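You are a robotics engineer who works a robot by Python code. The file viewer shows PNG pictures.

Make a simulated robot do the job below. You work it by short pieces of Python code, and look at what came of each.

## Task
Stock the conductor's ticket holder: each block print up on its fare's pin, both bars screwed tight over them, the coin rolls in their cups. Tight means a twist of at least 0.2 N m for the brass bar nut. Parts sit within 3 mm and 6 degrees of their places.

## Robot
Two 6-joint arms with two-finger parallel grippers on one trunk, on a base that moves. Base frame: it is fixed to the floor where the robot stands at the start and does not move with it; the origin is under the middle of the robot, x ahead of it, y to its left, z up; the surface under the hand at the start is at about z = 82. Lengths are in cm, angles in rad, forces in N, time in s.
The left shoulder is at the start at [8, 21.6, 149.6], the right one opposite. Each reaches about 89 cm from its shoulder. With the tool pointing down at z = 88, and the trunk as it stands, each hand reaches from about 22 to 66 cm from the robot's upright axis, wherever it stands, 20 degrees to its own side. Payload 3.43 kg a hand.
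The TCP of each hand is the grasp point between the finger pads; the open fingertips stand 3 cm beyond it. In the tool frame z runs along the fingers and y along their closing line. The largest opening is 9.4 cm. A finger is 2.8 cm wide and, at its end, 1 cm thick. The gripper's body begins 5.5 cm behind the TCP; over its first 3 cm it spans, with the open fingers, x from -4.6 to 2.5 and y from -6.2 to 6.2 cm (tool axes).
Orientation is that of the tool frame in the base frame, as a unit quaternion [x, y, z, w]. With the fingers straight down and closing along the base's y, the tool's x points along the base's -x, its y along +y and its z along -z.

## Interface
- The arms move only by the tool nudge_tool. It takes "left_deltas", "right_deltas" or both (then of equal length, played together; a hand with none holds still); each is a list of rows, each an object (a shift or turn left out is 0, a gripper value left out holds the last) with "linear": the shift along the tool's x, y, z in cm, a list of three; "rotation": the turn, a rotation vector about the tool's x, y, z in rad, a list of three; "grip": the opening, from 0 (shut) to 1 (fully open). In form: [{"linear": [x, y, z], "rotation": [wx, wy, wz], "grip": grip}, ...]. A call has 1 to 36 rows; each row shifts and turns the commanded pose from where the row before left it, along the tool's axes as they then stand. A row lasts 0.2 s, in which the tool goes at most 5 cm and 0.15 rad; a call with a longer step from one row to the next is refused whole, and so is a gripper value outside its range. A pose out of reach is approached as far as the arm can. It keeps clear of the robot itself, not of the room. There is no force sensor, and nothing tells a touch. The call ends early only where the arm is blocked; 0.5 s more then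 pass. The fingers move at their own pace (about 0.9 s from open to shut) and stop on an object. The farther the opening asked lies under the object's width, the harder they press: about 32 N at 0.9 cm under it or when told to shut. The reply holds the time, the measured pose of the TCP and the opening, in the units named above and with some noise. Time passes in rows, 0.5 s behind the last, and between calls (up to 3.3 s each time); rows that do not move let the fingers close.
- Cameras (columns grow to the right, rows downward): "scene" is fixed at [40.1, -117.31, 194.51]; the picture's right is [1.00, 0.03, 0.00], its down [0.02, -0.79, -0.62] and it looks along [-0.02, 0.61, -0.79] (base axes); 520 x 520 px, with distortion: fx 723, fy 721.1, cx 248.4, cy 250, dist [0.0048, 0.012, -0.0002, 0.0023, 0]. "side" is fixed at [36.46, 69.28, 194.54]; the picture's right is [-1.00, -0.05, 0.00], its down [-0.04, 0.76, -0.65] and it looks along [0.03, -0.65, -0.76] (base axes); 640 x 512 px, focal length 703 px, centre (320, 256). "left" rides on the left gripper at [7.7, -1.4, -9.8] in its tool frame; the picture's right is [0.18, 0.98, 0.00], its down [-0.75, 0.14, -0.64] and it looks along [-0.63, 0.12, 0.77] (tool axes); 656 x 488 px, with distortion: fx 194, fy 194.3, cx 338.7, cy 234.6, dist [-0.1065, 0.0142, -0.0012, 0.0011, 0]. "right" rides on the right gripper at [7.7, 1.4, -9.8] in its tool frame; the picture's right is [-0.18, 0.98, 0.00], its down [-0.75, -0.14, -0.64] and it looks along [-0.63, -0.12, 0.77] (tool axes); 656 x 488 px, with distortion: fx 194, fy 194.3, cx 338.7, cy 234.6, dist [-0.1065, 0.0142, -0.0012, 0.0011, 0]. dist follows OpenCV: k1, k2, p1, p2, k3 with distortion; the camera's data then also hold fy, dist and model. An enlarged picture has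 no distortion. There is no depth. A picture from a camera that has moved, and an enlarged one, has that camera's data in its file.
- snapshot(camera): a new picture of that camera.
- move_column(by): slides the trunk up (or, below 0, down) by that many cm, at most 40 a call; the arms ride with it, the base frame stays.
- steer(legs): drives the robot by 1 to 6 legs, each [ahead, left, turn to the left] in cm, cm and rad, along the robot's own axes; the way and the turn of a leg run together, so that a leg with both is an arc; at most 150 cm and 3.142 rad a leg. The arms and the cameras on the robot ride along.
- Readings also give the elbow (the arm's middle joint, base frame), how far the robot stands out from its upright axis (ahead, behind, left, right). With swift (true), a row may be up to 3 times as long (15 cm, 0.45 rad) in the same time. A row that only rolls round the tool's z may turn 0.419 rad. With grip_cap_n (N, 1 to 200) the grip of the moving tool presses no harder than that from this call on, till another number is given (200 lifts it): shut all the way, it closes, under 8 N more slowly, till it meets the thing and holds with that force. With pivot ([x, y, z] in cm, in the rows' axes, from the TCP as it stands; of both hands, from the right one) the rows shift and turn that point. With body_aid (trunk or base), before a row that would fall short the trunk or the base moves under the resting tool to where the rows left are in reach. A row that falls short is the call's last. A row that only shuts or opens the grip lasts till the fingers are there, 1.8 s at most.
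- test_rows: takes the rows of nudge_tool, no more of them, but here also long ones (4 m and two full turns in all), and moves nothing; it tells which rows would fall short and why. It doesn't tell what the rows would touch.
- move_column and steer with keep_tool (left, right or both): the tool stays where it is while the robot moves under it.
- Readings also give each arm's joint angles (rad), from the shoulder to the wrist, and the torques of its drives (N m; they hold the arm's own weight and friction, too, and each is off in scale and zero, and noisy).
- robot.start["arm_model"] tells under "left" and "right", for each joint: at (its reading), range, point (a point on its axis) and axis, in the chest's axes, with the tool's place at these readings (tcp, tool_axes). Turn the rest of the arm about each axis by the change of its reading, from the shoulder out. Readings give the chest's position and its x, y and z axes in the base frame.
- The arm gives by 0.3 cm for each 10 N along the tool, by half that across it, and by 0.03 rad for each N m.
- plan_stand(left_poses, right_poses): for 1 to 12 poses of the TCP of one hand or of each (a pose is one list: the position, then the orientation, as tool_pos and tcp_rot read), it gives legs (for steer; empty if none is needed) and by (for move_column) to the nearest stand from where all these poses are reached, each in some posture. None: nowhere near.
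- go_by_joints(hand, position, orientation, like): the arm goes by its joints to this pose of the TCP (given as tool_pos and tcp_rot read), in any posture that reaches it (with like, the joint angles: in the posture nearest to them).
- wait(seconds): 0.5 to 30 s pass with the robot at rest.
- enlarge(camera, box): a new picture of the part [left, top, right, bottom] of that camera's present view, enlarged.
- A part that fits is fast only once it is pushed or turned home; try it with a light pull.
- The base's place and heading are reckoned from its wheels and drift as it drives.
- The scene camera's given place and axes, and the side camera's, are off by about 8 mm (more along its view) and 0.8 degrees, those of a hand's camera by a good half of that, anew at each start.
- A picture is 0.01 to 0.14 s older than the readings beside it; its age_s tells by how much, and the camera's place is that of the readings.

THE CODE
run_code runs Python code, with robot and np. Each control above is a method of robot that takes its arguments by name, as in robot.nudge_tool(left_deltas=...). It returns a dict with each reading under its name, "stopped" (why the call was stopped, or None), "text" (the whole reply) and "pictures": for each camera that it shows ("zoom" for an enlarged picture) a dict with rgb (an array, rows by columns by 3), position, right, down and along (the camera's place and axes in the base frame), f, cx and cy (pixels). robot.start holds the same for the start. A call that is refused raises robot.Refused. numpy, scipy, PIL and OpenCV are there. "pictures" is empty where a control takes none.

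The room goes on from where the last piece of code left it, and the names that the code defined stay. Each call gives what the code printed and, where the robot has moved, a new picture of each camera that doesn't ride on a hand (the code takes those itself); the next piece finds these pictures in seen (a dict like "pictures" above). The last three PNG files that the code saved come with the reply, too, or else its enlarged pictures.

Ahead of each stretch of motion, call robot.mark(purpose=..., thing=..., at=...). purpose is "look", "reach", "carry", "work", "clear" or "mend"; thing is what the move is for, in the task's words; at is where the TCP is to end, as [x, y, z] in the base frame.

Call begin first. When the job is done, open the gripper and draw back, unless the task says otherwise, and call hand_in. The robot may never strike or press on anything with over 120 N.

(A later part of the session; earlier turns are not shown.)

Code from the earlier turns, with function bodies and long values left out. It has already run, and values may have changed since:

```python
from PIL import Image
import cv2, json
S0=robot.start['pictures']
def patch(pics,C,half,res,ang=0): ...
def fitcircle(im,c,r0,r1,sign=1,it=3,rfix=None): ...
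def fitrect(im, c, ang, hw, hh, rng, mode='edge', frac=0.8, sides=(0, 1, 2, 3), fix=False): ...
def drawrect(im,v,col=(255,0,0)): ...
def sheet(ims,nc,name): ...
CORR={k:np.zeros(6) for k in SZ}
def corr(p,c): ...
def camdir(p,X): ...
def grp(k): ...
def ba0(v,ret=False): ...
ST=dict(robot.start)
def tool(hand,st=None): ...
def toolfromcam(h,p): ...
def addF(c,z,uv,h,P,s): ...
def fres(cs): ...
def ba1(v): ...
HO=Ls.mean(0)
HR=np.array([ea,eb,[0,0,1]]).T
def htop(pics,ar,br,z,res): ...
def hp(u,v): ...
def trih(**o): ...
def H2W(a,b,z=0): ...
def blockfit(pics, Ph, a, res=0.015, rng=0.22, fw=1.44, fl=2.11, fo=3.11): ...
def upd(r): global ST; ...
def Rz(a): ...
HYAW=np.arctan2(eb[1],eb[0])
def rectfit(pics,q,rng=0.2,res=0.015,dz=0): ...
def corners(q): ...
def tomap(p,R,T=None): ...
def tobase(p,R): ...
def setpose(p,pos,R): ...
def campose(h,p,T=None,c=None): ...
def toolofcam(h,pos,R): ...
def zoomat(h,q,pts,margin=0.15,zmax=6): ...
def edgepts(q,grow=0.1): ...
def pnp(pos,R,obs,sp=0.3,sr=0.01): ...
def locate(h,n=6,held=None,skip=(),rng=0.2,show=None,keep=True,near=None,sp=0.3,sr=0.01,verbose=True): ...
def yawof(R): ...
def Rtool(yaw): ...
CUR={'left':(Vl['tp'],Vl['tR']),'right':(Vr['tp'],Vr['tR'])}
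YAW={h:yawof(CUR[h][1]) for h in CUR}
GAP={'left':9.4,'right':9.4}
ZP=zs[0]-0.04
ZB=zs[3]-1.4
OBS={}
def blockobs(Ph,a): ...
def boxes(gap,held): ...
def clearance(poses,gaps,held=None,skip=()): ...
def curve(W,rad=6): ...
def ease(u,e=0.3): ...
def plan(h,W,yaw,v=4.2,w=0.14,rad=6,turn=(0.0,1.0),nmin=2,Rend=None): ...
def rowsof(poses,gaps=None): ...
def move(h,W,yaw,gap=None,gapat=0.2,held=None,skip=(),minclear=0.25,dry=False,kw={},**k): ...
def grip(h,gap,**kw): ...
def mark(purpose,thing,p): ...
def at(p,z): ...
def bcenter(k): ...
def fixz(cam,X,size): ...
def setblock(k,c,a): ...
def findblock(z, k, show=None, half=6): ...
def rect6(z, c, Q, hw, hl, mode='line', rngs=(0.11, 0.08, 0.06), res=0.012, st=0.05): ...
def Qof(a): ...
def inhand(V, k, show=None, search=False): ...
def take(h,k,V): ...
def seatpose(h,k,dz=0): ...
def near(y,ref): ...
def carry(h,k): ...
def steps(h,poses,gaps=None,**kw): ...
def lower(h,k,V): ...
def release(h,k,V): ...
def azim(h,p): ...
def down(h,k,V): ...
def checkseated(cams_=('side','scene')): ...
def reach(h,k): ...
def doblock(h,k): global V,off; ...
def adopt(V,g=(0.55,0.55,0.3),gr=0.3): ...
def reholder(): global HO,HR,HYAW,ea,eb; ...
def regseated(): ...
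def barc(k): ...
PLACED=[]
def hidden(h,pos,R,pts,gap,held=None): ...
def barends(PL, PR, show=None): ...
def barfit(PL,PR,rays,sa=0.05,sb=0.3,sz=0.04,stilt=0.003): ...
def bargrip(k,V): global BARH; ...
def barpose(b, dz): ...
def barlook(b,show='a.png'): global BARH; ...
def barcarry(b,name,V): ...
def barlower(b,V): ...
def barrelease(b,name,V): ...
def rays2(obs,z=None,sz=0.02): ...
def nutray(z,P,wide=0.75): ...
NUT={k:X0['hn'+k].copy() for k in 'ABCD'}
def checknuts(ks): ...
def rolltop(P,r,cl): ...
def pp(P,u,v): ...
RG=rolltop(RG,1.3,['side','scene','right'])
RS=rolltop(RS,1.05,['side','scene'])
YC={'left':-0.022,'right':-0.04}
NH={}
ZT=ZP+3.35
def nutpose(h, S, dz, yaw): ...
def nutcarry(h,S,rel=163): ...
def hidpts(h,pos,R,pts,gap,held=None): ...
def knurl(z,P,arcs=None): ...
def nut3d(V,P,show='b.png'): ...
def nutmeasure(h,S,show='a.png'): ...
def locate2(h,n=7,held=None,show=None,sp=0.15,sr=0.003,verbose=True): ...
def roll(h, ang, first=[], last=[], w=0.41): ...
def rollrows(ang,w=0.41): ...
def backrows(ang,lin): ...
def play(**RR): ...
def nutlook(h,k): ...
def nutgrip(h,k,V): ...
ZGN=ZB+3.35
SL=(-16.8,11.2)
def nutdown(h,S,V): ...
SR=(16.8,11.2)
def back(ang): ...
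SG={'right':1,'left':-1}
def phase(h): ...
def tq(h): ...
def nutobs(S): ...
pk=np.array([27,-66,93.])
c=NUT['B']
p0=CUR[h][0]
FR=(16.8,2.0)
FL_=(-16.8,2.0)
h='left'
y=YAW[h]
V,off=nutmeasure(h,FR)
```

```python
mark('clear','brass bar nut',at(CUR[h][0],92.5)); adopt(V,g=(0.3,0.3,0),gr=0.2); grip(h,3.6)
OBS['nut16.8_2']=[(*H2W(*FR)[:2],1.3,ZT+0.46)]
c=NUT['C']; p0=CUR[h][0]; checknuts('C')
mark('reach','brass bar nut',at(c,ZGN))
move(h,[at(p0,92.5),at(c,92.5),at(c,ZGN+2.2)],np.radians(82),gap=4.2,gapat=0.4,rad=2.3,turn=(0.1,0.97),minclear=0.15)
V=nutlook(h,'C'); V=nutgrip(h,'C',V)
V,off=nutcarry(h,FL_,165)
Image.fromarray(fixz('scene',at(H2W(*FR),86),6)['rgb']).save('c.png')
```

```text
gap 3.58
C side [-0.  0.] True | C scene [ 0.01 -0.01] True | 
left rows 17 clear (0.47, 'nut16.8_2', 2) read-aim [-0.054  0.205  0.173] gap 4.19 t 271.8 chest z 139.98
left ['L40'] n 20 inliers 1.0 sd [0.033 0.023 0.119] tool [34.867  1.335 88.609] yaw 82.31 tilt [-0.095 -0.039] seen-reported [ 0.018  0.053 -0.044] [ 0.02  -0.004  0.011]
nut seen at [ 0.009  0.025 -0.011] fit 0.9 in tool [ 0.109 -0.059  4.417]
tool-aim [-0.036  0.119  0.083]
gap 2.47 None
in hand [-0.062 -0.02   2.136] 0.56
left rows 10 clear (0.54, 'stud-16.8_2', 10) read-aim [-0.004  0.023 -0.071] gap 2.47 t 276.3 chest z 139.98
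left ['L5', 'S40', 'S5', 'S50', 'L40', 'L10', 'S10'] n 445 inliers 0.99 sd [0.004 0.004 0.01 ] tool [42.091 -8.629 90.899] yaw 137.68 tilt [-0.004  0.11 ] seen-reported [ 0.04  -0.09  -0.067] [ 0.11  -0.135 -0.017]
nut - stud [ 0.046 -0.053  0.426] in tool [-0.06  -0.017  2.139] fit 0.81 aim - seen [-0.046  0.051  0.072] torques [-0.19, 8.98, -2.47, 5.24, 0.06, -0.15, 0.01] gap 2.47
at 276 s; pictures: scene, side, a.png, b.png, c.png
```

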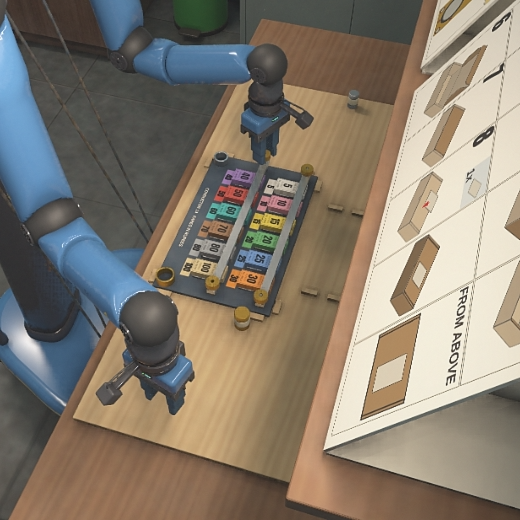

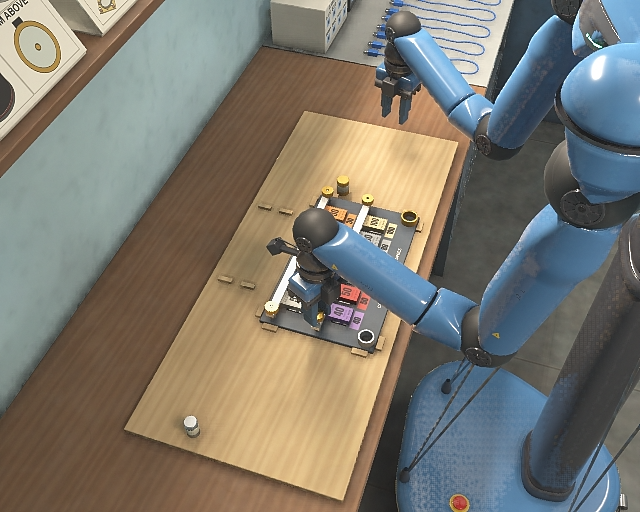

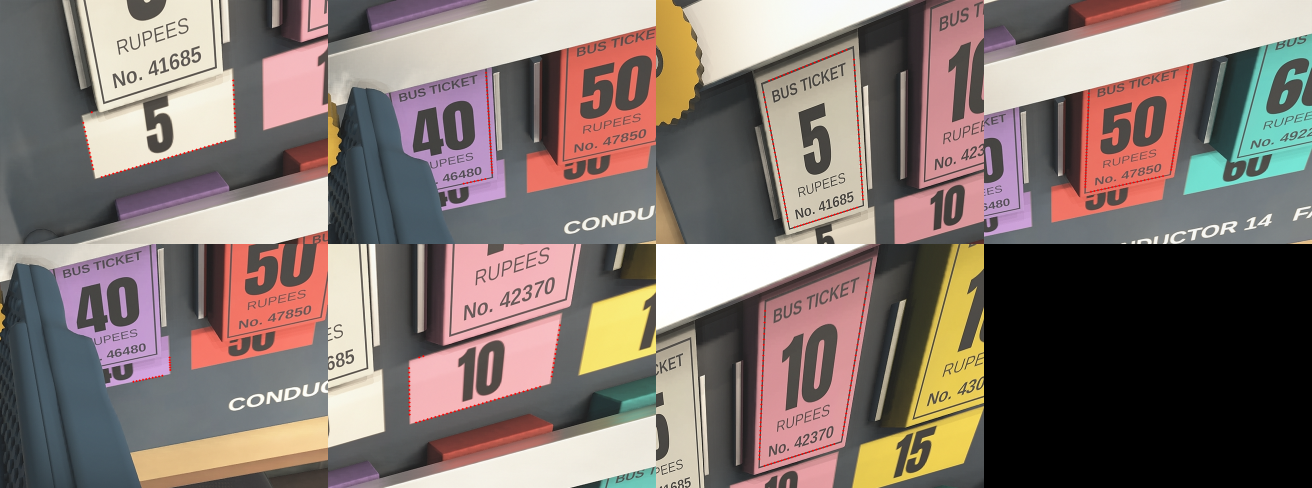

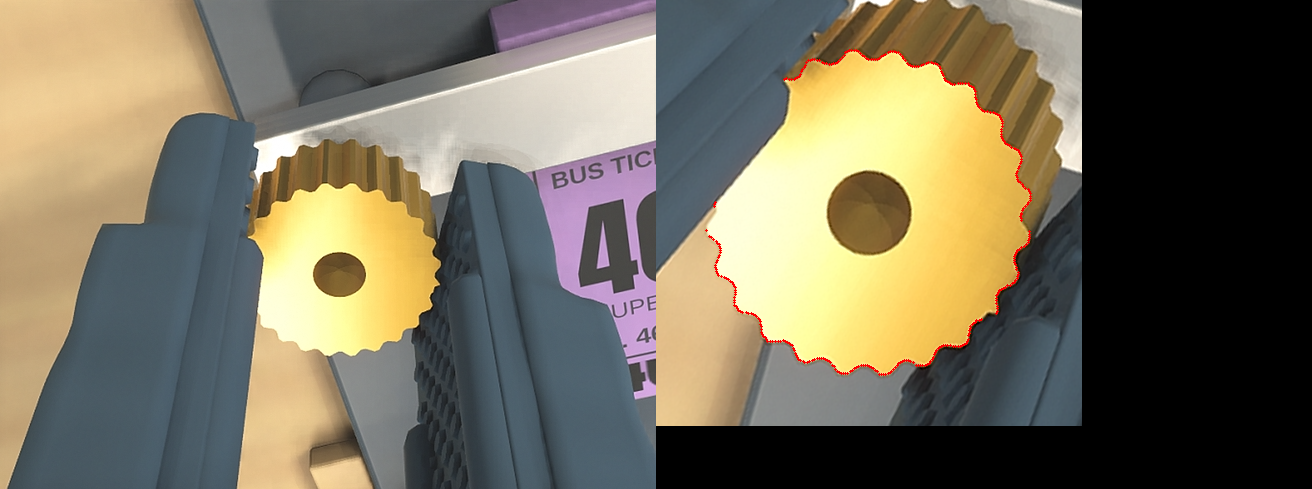

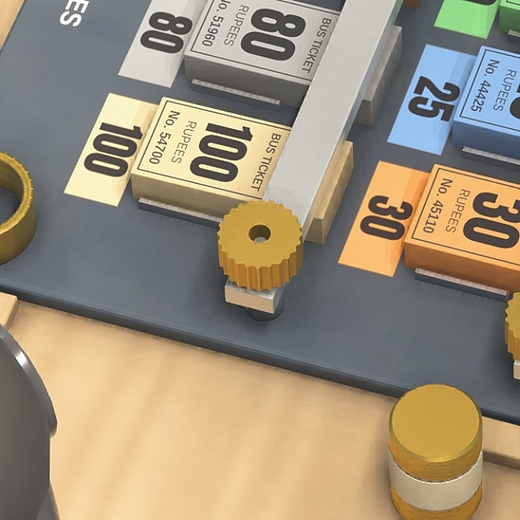

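```python
h='right'; yR=azim(h,H2W(*FR))+np.radians(165); NUT['R']=at(H2W(*FR),ZT+1.2-0.75); NH[h]=np.array([0,YC[h],2.22])
pr_=at(NUT['R'],NUT['R'][2]+2.22)
mark('reach','brass bar nut',pr_)
move(h,[at(pr_,92.4),at(pr_,91.4)],yR,gap=3.8,rad=2,turn=(0.0,0.95))
V=locate2(h,7); X,fr,im=nut3d(V,NUT['R']); print('nut',(X-NUT['R'])@HR,fr,(V['tp']-CUR[h][0])@HR)
assert np.linalg.norm(X-NUT['R'])<0.2 and V['fr']>0.85
adopt(V,g=(0.6,0.6,0.5)); R=Rtool(yR); poses=[(at(pr_-R@[0,YC[h]*0.5,0],pr_[2]+z),R) for z in(1.1,0.4,0)]
r=upd(robot.nudge_tool(right_deltas=rowsof([CUR[h]]+poses)+[{'grip':1.5/9.4}])); CUR[h]=poses[-1]; GAP[h]=1.5; YAW[h]=yR
Vr,offr=nutmeasure('right',FR); print(ST['right_joint angles'])
Vl,offl=nutmeasure('left',FL_)
assert np.hypot(*offl[:2])<0.15
mark('carry','brass bar nut',nutpose('left',FL_,-0.8,YAW['left'])[0])
Vl,offl=nutdown('left',FL_,Vl); print(ST['left_joint angles'])
```

```text
right rows 15 clear (1.0, 'nut16.8_2', 15) read-aim [-0.152  0.139  0.15 ] gap 3.8 t 279.7 chest z 139.98
right ['S100', 'L30', 'S30', 'L100', 'L25', 'S80', 'S25'] n 422 inliers 1.0 sd [0.005 0.004 0.008] tool [ 32.817 -40.807  91.354] yaw 152.79 tilt [-0.102  0.192] seen-reported [ 0.005 -0.048 -0.057] [-0.09  -0.059 -0.001]
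nut [0.021 0.012 0.021] 0.7375 [-0.02  -0.163 -0.046]
right ['L30', 'S30', 'L100', 'S80', 'L25', 'S25', 'S70'] n 464 inliers 1.0 sd [0.004 0.004 0.007] tool [ 32.919 -40.91   89.792] yaw 152.7 tilt [-0.056  0.16 ] seen-reported [0.043 0.07  0.102] [-0.124 -0.185 -0.011]
nut - stud [ 0.011 -0.013 -0.767] in tool [ 0.02  -0.039  2.224] fit 0.68 aim - seen [-0.031  0.032  0.013] torques [-0.06, 7.93, 1.15, 7.7, -0.09, 0.05, -0.03] gap 2.42
[0.037, -0.068, 0.0, 1.969, 0.003, -1.902, -2.876]
left ['L5', 'S40', 'S5', 'S50', 'L40', 'L10', 'S10'] n 445 inliers 1.0 sd [0.004 0.004 0.011] tool [42.118 -8.606 90.889] yaw 137.64 tilt [-0.033  0.097] seen-reported [ 0.055 -0.082 -0.079] [ 0.099 -0.116 -0.009]
nut - stud [ 0.016 -0.037  0.404] in tool [-0.064 -0.017  2.15 ] fit 0.83 aim - seen [-0.017  0.031  0.082] torques [-0.03, 8.55, -1.52, 5.3, 0.14, -0.17, 0.01] gap 2.47
left ['L5', 'S40', 'S5', 'S50', 'L40', 'L10', 'S10'] n 445 inliers 1.0 sd [0.004 0.003 0.01 ] tool [42.153 -8.596 89.736] yaw 137.6 tilt [0.013 0.11 ] seen-reported [ 0.089 -0.118 -0.077] [ 0.005  0.03  -0.074]
nut - stud [-0.005 -0.01  -0.76 ] in tool [-0.069 -0.015  2.161] fit 0.83 aim - seen [-0.     0.004 -0.231] torques [0.66, 7.68, -2.16, 3.87, 0.2, 0.08, -0.03] gap 2.47
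[-0.295, 0.066, 0.0, 1.815, -0.002, -1.883, 2.873]
at 283 s; pictures: scene, side, a.png, b.png
```

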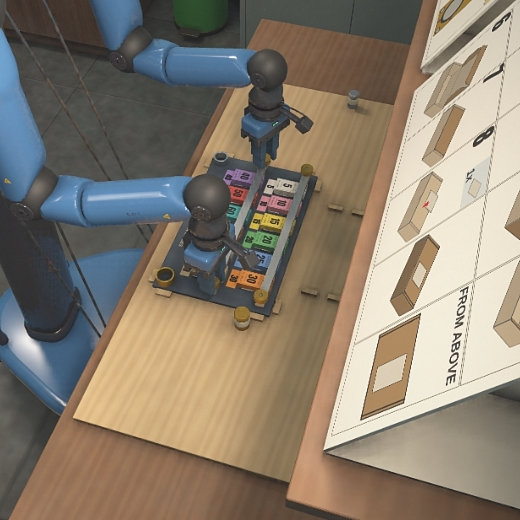

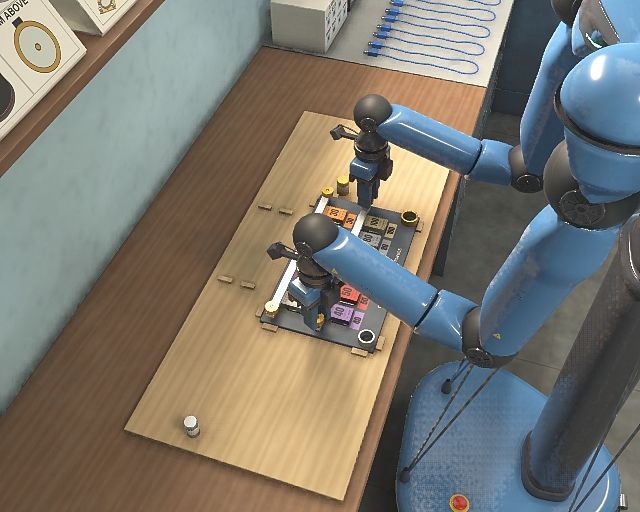

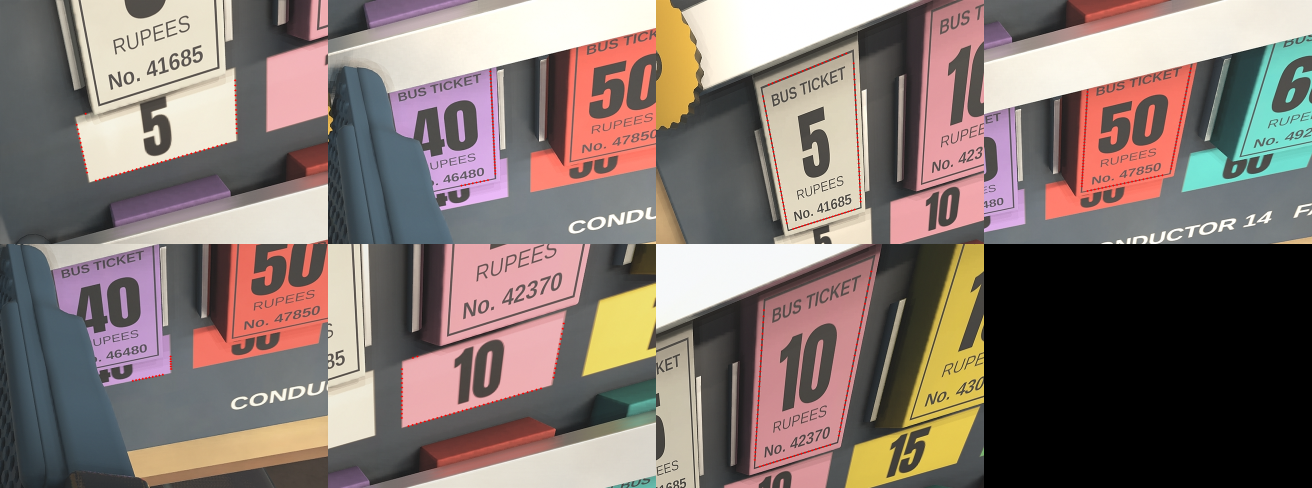

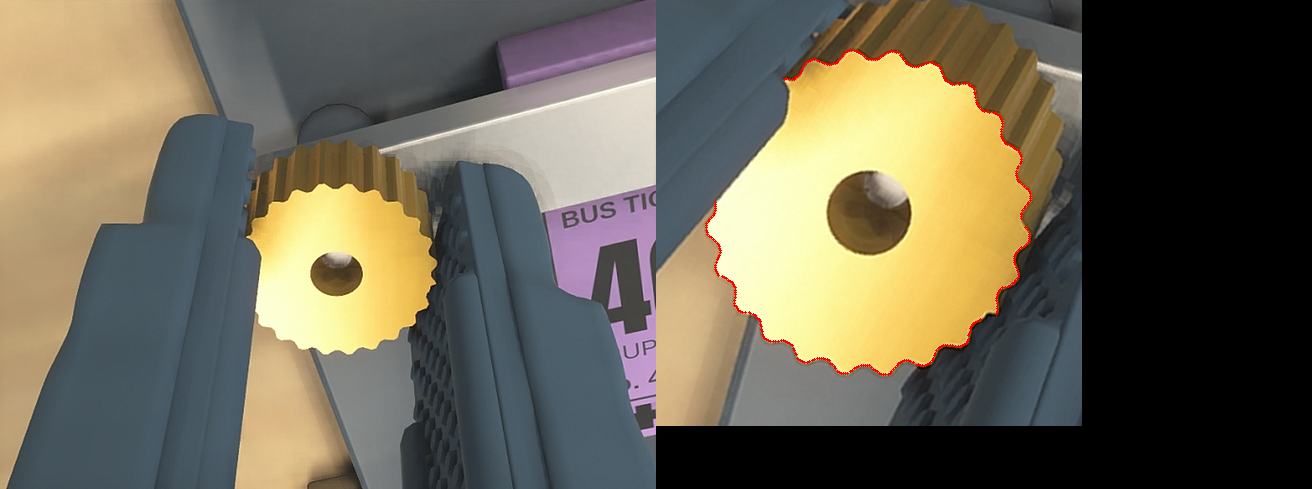

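```python
mark('work','brass bar nuts',CUR['right'][0]-[0,0,0.4])
play(left=[{'linear':[0,0,0]}]+rollrows(5.8),right=[{'linear':[0,0,0.23]}]+rollrows(5.8))
Vl,offl=nutmeasure('left',FL_); Vr,offr=nutmeasure('right',FR)
assert offl[2]<-0.81 and offr[2]<-0.81
play(left=back(5.8)+rollrows(5.8),right=back(5.8)+rollrows(5.8))
Vl,offl=nutmeasure('left',FL_); Vr,offr=nutmeasure('right',FR); sheet([Vl['nim'],Vr['nim']],2,'b.png')
```

```text
left q7 -2.927 torques [-1.6, 8.8, -1.98, 4.78, 0.42, 0.1, 0.11] gap 2.47 t 286.4
right q7 2.929 torques [-1.37, 6.25, 0.83, 7.01, 0.22, 0.09, 0.0] gap 2.41 t 286.4
left ['L5', 'S5', 'L40', 'S50', 'L10', 'S10', 'L15'] n 435 inliers 1.0 sd [0.004 0.003 0.01 ] tool [42.172 -8.579 89.651] yaw 165.27 tilt [0.176 0.15 ] seen-reported [ 0.087 -0.01  -0.06 ] [ 0.004  0.053 -0.033]
nut - stud [-0.003 -0.001 -0.839] in tool [-0.064 -0.019  2.155] fit 0.77 aim - seen [ 0.021 -0.01  -0.146] torques [-1.6, 8.8, -1.98, 4.78, 0.42, 0.1, 0.11] gap 2.47
right ['L30', 'S100', 'S30', 'S80', 'L25', 'S25', 'L80'] n 488 inliers 1.0 sd [0.003 0.003 0.011] tool [ 32.923 -40.907  89.681] yaw -179.91 tilt [ 0.231 -0.254] seen-reported [ 0.037 -0.059 -0.086] [-0.07  -0.172 -0.092]
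nut - stud [ 0.011 -0.017 -0.871] in tool [ 0.016 -0.04   2.217] fit 0.68 aim - seen [-0.027  0.029 -0.106] torques [-1.37, 6.25, 0.83, 7.01, 0.22, 0.09, 0.0] gap 2.41
left q7 -2.927 torques [-2.79, 8.56, -1.53, 4.73, 0.59, 0.04, 0.02] gap 2.51 t 294.4
right q7 2.925 torques [-0.86, 9.95, 0.69, 8.41, 0.1, 0.18, 0.02] gap 2.47 t 294.4
left ['L5', 'S5', 'L40', 'S50', 'L10', 'S10', 'L15'] n 437 inliers 1.0 sd [0.004 0.003 0.009] tool [42.218 -8.59  89.537] yaw 165.37 tilt [0.126 0.076] seen-reported [ 0.059  0.015 -0.014] [0.162 0.005 0.095]
nut - stud [-0.001 -0.01  -0.936] in tool [-0.12  -0.019  2.138] fit 0.76 aim - seen [ 0.024 -0.057 -0.033] torques [-2.79, 8.56, -1.53, 4.73, 0.59, 0.04, 0.02] gap 2.51
right ['L30', 'S100', 'S30', 'S80', 'L25', 'S25', 'L80'] n 488 inliers 0.99 sd [0.003 0.003 0.011] tool [ 32.97  -40.923  89.481] yaw -179.62 tilt [0.093 0.02 ] seen-reported [ 0.119  0.075 -0.02 ] [-0.085 -0.155 -0.017]
nut - stud [ 0.012 -0.007 -0.949] in tool [-0.015 -0.041  2.095] fit 0.78 aim - seen [-0.03  -0.02   0.094] torques [-0.86, 9.95, 0.69, 8.41, 0.1, 0.18, 0.02] gap 2.47
at 294 s; pictures: scene, side, a.png, b.png
```

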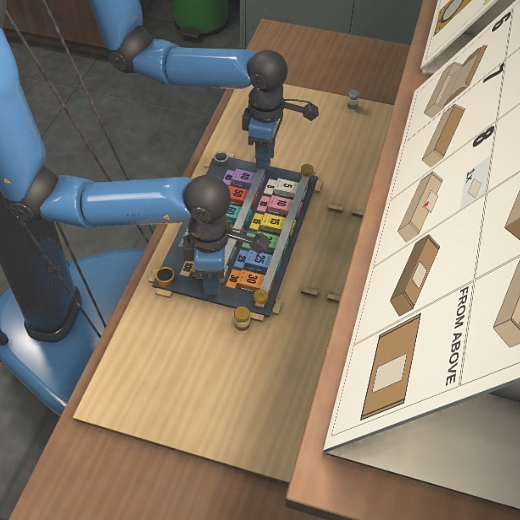

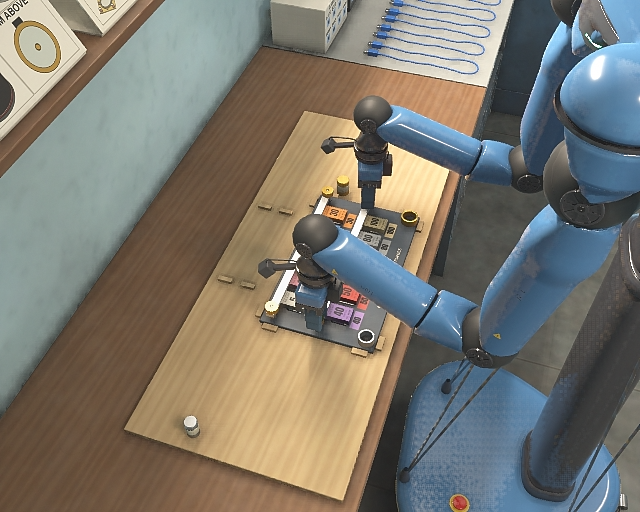

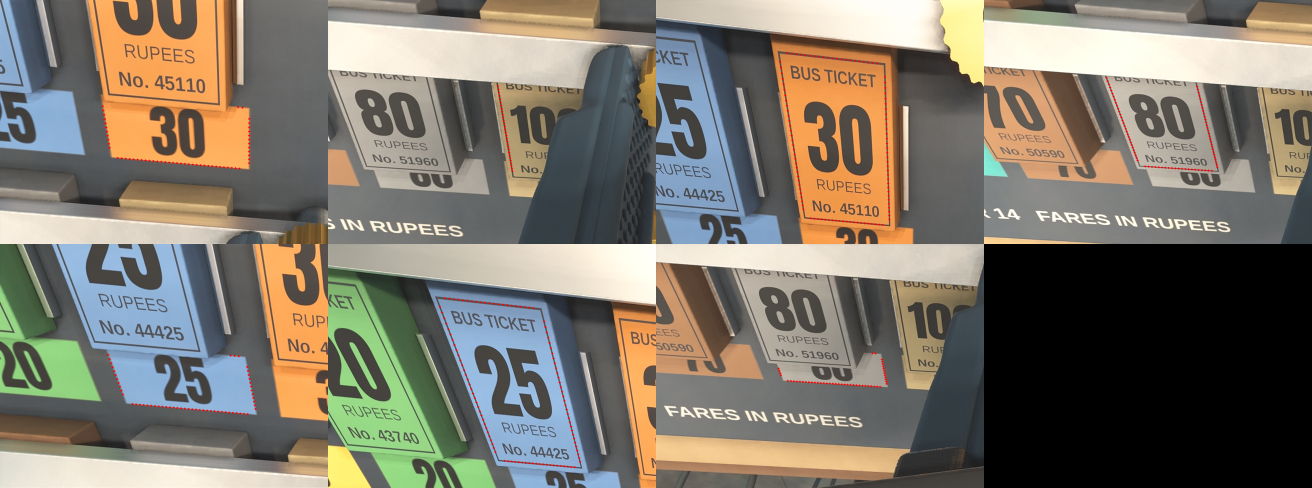

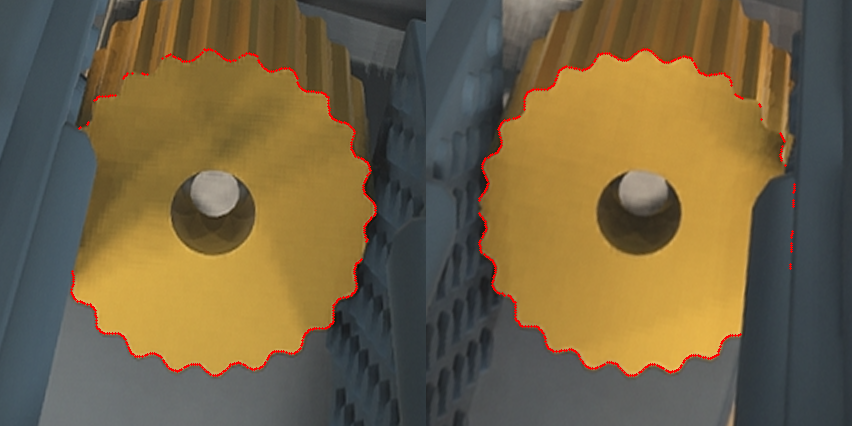

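```python
play(left=backrows(5.8,[0,0,0.06])+rollrows(5.8),right=backrows(5.8,[0,0,0.06])+rollrows(5.8))
Vl,offl=nutmeasure('left',FL_); Vr,offr=nutmeasure('right',FR)
assert -1.07<offl[2]<-0.99 and -1.07<offr[2]<-0.99
play(left=backrows(5.8,[0,0,0.08])+rollrows(5.8),right=backrows(5.8,[0,0,0.08])+rollrows(5.8))
Vl,offl=nutmeasure('left',FL_); Vr,offr=nutmeasure('right',FR); sheet([Vl['nim'],Vr['nim']],2,'b.png')
```

```text
left q7 -2.93 torques [-1.53, 9.7, -1.86, 5.87, 0.57, 0.11, 0.07] gap 2.46 t 302.7
right q7 2.923 torques [-0.96, 9.54, 1.26, 8.91, 0.08, 0.21, 0.01] gap 2.51 t 302.7
left ['L5', 'S5', 'L40', 'S50', 'L10', 'S10', 'L15'] n 435 inliers 1.0 sd [0.004 0.003 0.009] tool [42.166 -8.566 89.445] yaw 165.26 tilt [-0.184  0.018] seen-reported [ 0.05   0.015 -0.052] [0.025 0.056 0.134]
nut - stud [-0.002 -0.009 -1.025] in tool [-0.052 -0.015  2.135] fit 0.76 aim - seen [ 0.032 -0.    -0.001] torques [-1.53, 9.7, -1.86, 5.87, 0.57, 0.11, 0.07] gap 2.46
right ['L30', 'S100', 'S30', 'S80', 'L25', 'S25', 'L80'] n 488 inliers 1.0 sd [0.003 0.003 0.011] tool [ 32.962 -40.919  89.438] yaw -179.58 tilt [-0.028  0.056] seen-reported [0.043 0.03  0.04 ] [ 0.012 -0.173  0.087]
nut - stud [ 0.009 -0.004 -1.044] in tool [ 0.001 -0.039  2.147] fit 0.75 aim - seen [-0.029 -0.011  0.077] torques [-0.96, 9.54, 1.26, 8.91, 0.08, 0.21, 0.01] gap 2.51
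left q7 -2.925 torques [-0.64, 9.1, -1.21, 5.94, 0.28, 0.11, 0.06] gap 2.4 t 310.9
right q7 2.923 torques [-1.22, 8.68, 1.01, 8.95, 0.5, 0.39, 0.02] gap 2.46 t 310.9
left ['L5', 'S5', 'L40', 'S50', 'L10', 'S10', 'L15'] n 435 inliers 1.0 sd [0.004 0.003 0.009] tool [42.193 -8.58  89.317] yaw 165.59 tilt [0.119 0.109] seen-reported [0.118 0.025 0.004] [0.116 0.003 0.078]
nut - stud [-0.004 -0.008 -1.114] in tool [-0.09  -0.018  2.096] fit 0.79 aim - seen [ 0.026 -0.03   0.048] torques [-0.64, 9.1, -1.21, 5.94, 0.28, 0.11, 0.06] gap 2.4
right ['L30', 'S100', 'S30', 'S80', 'L25', 'S25', 'L80'] n 488 inliers 1.0 sd [0.003 0.003 0.011] tool [ 32.967 -40.912  89.34 ] yaw -179.44 tilt [-0.152 -0.162] seen-reported [ 0.048  0.054 -0.052] [ 0.053 -0.191 -0.02 ]
nut - stud [ 0.011 -0.005 -1.133] in tool [-0.001 -0.038  2.138] fit 0.79 aim - seen [-0.02  -0.014  0.095] torques [-1.22, 8.68, 1.01, 8.95, 0.5, 0.39, 0.02] gap 2.46
at 311 s; pictures: scene, side, a.png, b.png
```

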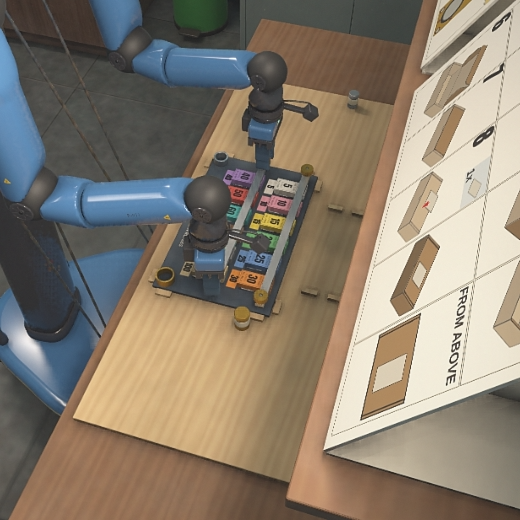

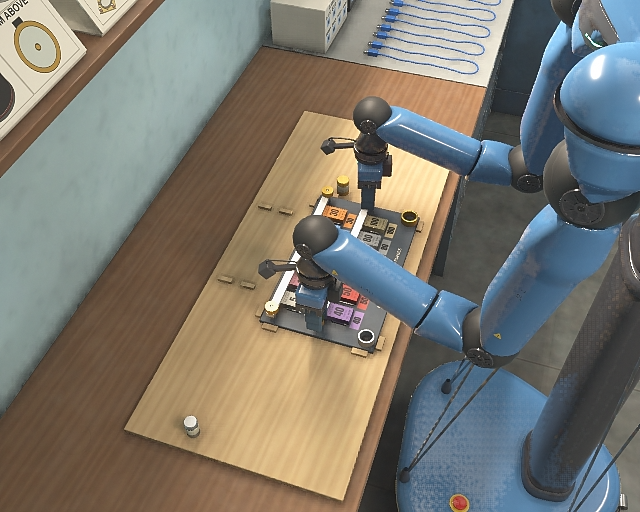

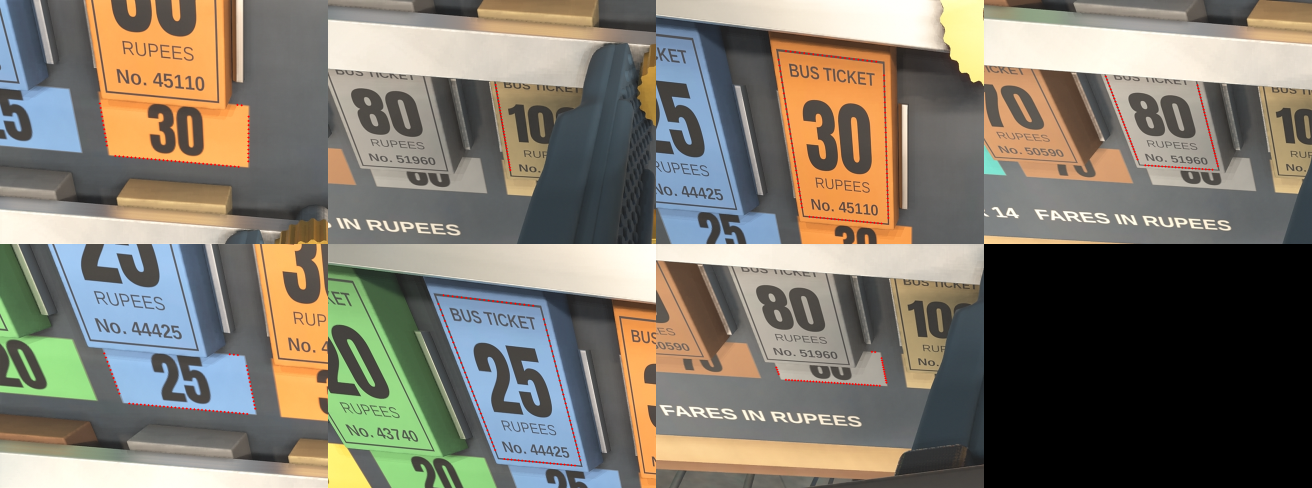

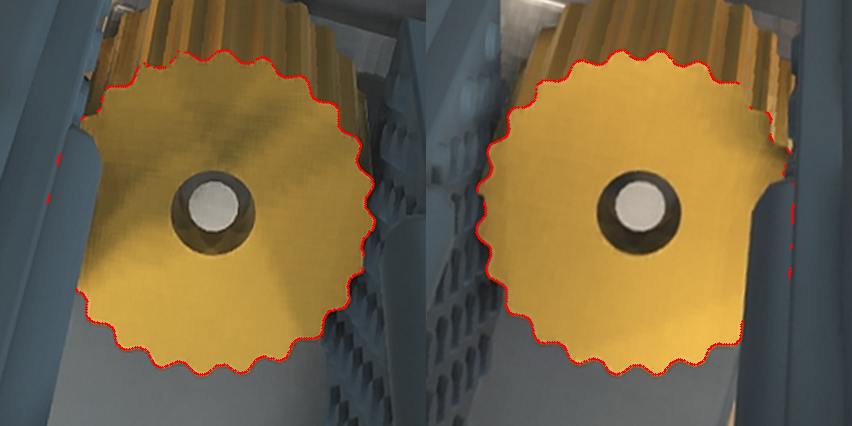

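```python
bk=[{'grip':3.3/9.4}]+rollrows(-4.9)+[{'grip':0.0}]
rl=rollrows(3.2); rr=[{'rotation':[0,0,q['rotation'][2]*2.7/3.2]} for q in rl]
play(left=bk+rl,right=bk+rr)
todo={'left','right'}; st=[{'rotation':[0,0,0.325]}]*2
for i in range(2):
    ph0={h:phase(h) for h in todo}; q0={h:ST[h+'_joint angles'][6] for h in todo}; print({h:(tq(h),ST[h+'_finger_gap']) for h in SG})
    play(**{h:st for h in todo})
    for h in list(todo):
        d=(phase(h)-ph0[h]+np.degrees(abs(ST[h+'_joint angles'][6]-q0[h]))+7.5)%15-7.5
        print(h,'torque',tq(h),'nut turned (mod 15 deg)',round(d,2),'gap',ST[h+'_finger_gap'])
        if abs(d)<2.0: todo.discard(h)
    if not todo: break
print(todo)
Vl,offl=nutmeasure('left',FL_); Vr,offr=nutmeasure('right',FR); sheet([Vl['nim'],Vr['nim']],2,'b.png')
```

```text
left q7 -1.227 torques [-0.85, 7.08, -1.96, 5.06, 0.34, -0.47, -0.01] gap 2.4 t 317.6
right q7 0.723 torques [-1.53, 9.37, 1.1, 8.4, 0.32, 0.35, 0.21] gap 2.4 t 317.6
{'right': (0.21, 2.4), 'left': (0.08, 2.4)}
right q7 1.367 torques [-0.15, 9.64, 0.69, 8.33, -0.03, 0.16, 0.24] gap 2.49 t 318.4
left q7 -1.874 torques [0.25, 7.62, -1.81, 5.67, 0.32, -0.51, -0.04] gap 2.4 t 318.4
right torque 0.24 nut turned (mod 15 deg) 3.11 gap 2.49
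left torque 0.11 nut turned (mod 15 deg) 0.35 gap 2.4
{'right': (0.24, 2.49), 'left': (0.11, 2.4)}
right q7 2.014 torques [-0.15, 8.19, 0.64, 7.87, 0.01, 0.56, 0.25] gap 2.49 t 319.2
right torque 0.25 nut turned (mod 15 deg) 0.06 gap 2.49
set()
left ['S40', 'L5', 'S5', 'S10'] n 162 inliers 1.0 sd [0.015 0.018 0.029] tool [42.132 -8.515 89.395] yaw -134.26 tilt [ 0.143 -0.303] seen-reported [ 0.178  0.111 -0.031] [-0.039  0.045  0.064]
nut - stud [-0.01  -0.007 -1.154] in tool [-0.017 -0.012  2.214] fit 0.56 aim - seen [ 0.072  0.047 -0.03 ] torques [-0.61, 8.26, -1.71, 5.68, 0.06, -0.79, 0.18] gap 2.43
right ['S100', 'L30', 'S30', 'L100', 'S80', 'S25', 'L25'] n 506 inliers 0.97 sd [0.003 0.003 0.008] tool [ 32.999 -40.895  89.428] yaw -127.39 tilt [0.051 0.09 ] seen-reported [0.096 0.071 0.11 ] [ 0.158 -0.074  0.122]
nut - stud [ 0.024 -0.008 -1.175] in tool [-0.029 -0.038  2.269] fit 0.61 aim - seen [ 0.004 -0.04   0.006] torques [-0.15, 8.19, 0.64, 7.87, 0.01, 0.56, 0.25] gap 2.49
at 319 s; pictures: scene, side, a.png, b.png
```

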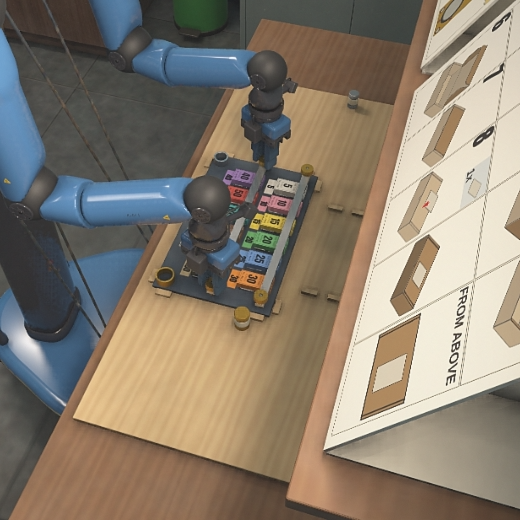

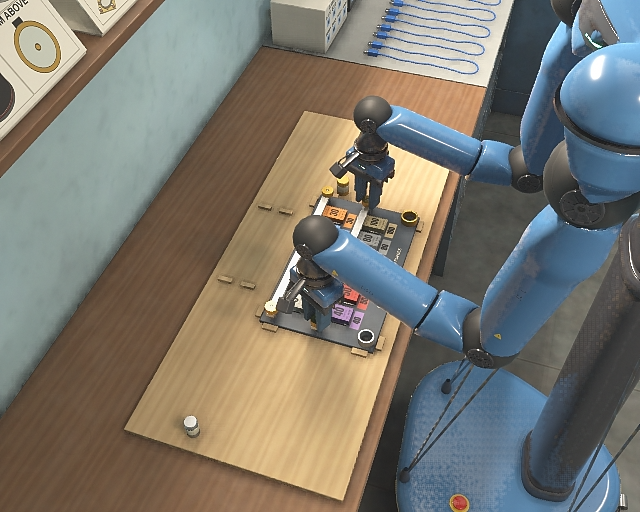

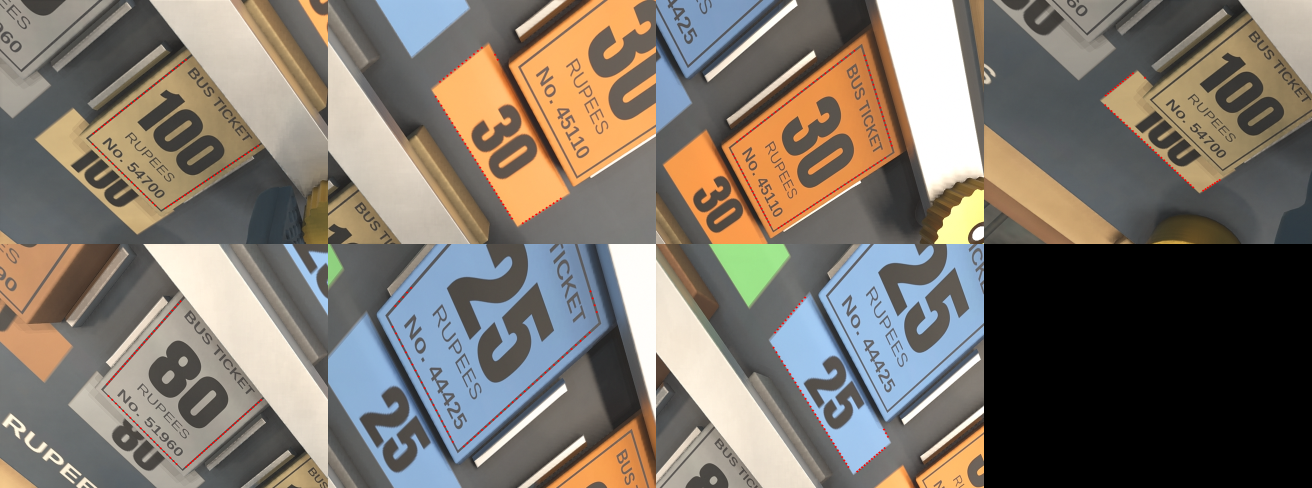

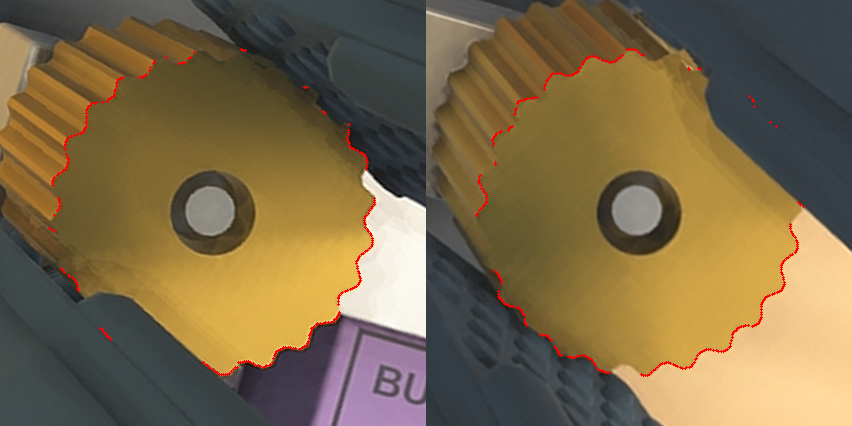

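```python
h='left'; p0_=phase(h); q0_=ST[h+'_joint angles'][6]
play(left=[{'rotation':[0,0,0.17]}])
print('torque',tq(h),'gap',ST[h+'_finger_gap'],'turned',np.degrees(abs(ST[h+'_joint angles'][6]-q0_)),'phase change',(phase(h)-p0_+7.5)%15-7.5)
```

```text
left q7 -2.033 torques [-0.6, 7.89, -1.72, 5.19, 0.18, -0.14, -0.23] gap 2.44 t 320.2
torque 0.3 gap 2.44 turned 9.110028942580078 phase change 5.529999999999999
at 320 s; pictures: scene, side, 1393_zoom.png, 1396_zoom.png
```

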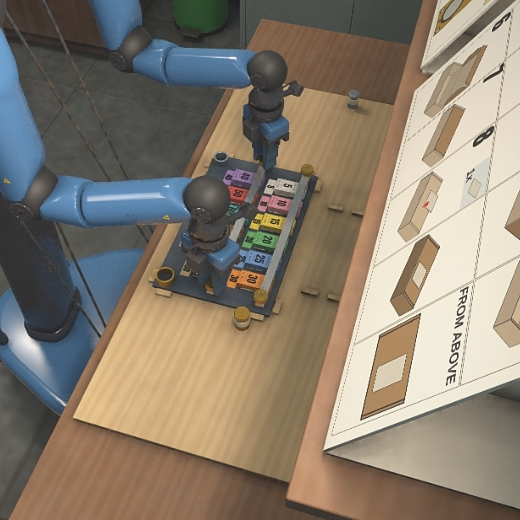

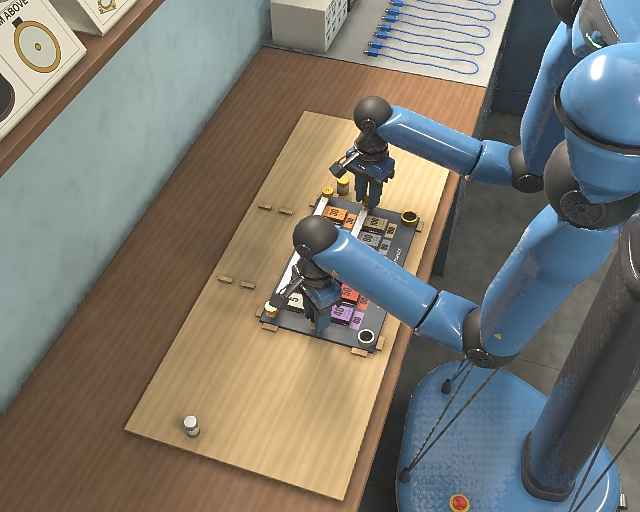

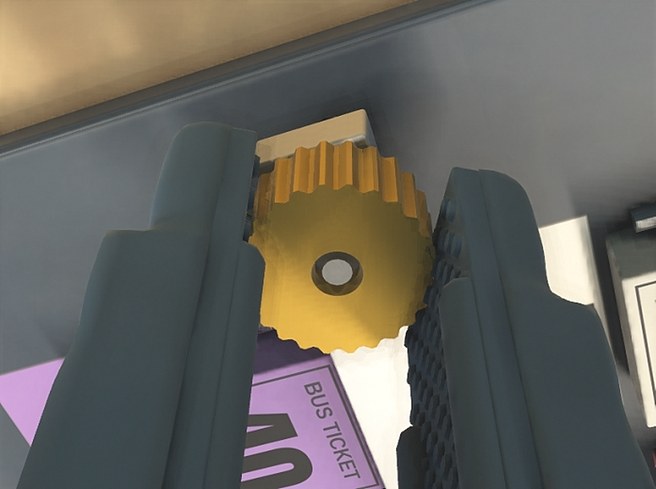

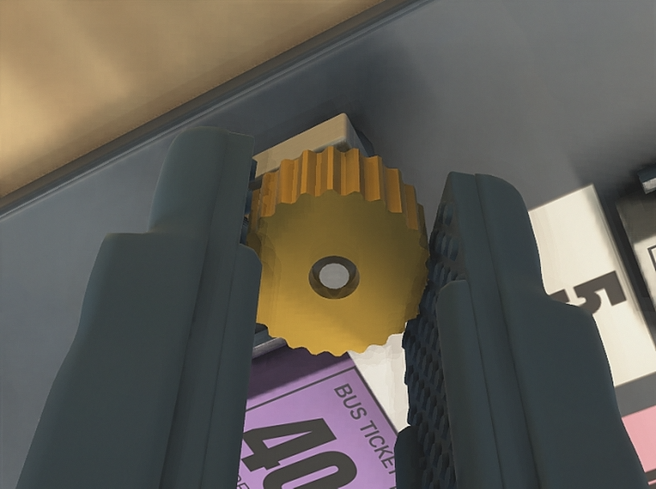

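```python
mark('clear','brass bar nuts',at(CUR['right'][0],92))
play(left=[{'grip':3.6/9.4}],right=[{'grip':3.6/9.4}]); nutobs(FL_); nutobs(FR)
def circ(z,P,r,w=0.12,res=0.012,fix=False):
    im,back_=patch([z],P,r+0.7,res,0); n=im.shape[0]//2
    cc,R_,e=fitcircle(im,(n,n),(r-w)/res,(r+w)/res,0,it=1,rfix=r/res if fix else None)
    cc,R_,e=fitcircle(im,cc,R_-0.04/res,R_+0.04/res,0,it=1)
    cv2.circle(im,(int(cc[0]*16),int(cc[1]*16)),int(R_*16),(255,0,0),1,cv2.LINE_AA,4); return back_(cc),R_*res,e*res,im
ims=[]
for nm,P,r in[('G',RG,1.3),('S',RS,1.05)]:
    for cam in('side','scene'):
        X,R_,e,im=circ(fixz(cam,P,7),P,r); print(nm,cam,X-P,round(R_,3),round(e,3)); ims.append(im)
h='right'; ZGR=ZB+2.1+3; p0=CUR[h][0]
mark('reach','gold coin roll',at(RG,ZGR))
move(h,[at(p0,92.0),at(RG,92.0),at(RG,91.0)],HYAW-np.pi/2,gap=4.3,gapat=0.3,rad=1.6,v=2.8,turn=(0.2,0.95),minclear=0.15)
reholder(); regseated()
CUP={}
for nm,S_,ri,ro in[('G',(16.5,-7.6),1.5,1.8),('S',(-16.5,-7.6),1.25,1.55)]:
    P=at(H2W(*S_),ZP+1.6); o=[]
    for cam in('side','scene'):
        X,R_,e,im=circ(fixz(cam,P,7),P,ri,0.14); print('cup',nm,cam,(X-P)@HR,round(R_,3),round(e,3)); ims.append(im)
        if e<0.012: o.append((corr(S0[cam],CORR[cam])['position'],X,0.02))
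    CUP[nm]=rays2(o,P[2],0.1); print(nm,(CUP[nm]-at(HO,ZP))@HR)
sheet(ims,4,'a.png')
```

```text
left q7 -2.044 torques [0.07, 8.21, -1.59, 5.17, 0.09, -0.12, 0.02] gap 3.66 t 321.2
right q7 2.021 torques [-0.76, 7.8, 0.92, 7.88, -0.06, 0.12, 0.02] gap 3.61 t 321.2
G side [-0.006  0.008  0.   ] 1.299 0.006
G scene [-0.001  0.003  0.   ] 1.298 0.003
S side [0.001 0.004 0.   ] 1.049 0.003
S scene [0.007 0.007 0.   ] 1.045 0.004
right rows 6 clear (0.5, 'nut16.8_2', 1) read-aim [0.037 0.032 0.01 ] gap 4.32 t 322.7 chest z 140.0
holder 7 shift [0.023 0.007 0.   ] -0.006 rms 0.0074
10 1 [-0.02  0.09] -0.22 cams differ 0.0 | 15 hidden | 20 1 [0.08 0.01] 0.09 cams differ 0.0 | 60 hidden | 100 1 [0.   0.02] 0.69 cams differ 0.0 | 30 1 [ 0.02 -0.06] 0.14 cams differ 0.0 | 25 hidden | 80 1 [0.07 0.06] -0.05 cams differ 0.0 | 70 hidden | 50 1 [ 0.04 -0.01] 0.02 cams differ 0.0 | 40 1 [-0.06 -0.06] -0.14 cams differ 0.0 | 5 1 [-0.07 -0.06] 0.1 cams differ 0.0 | 
cup G side [ 0.    -0.002  0.   ] 1.513 0.008
cup G scene [0.007 0.002 0.   ] 1.476 0.006
G [16.504 -7.6    1.596]
cup S side [ 0.003 -0.     0.   ] 1.229 0.005
cup S scene [-0.023  0.     0.   ] 1.221 0.007
S [-16.508  -7.599   1.613]
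at 323 s; pictures: scene, side, a.png
```

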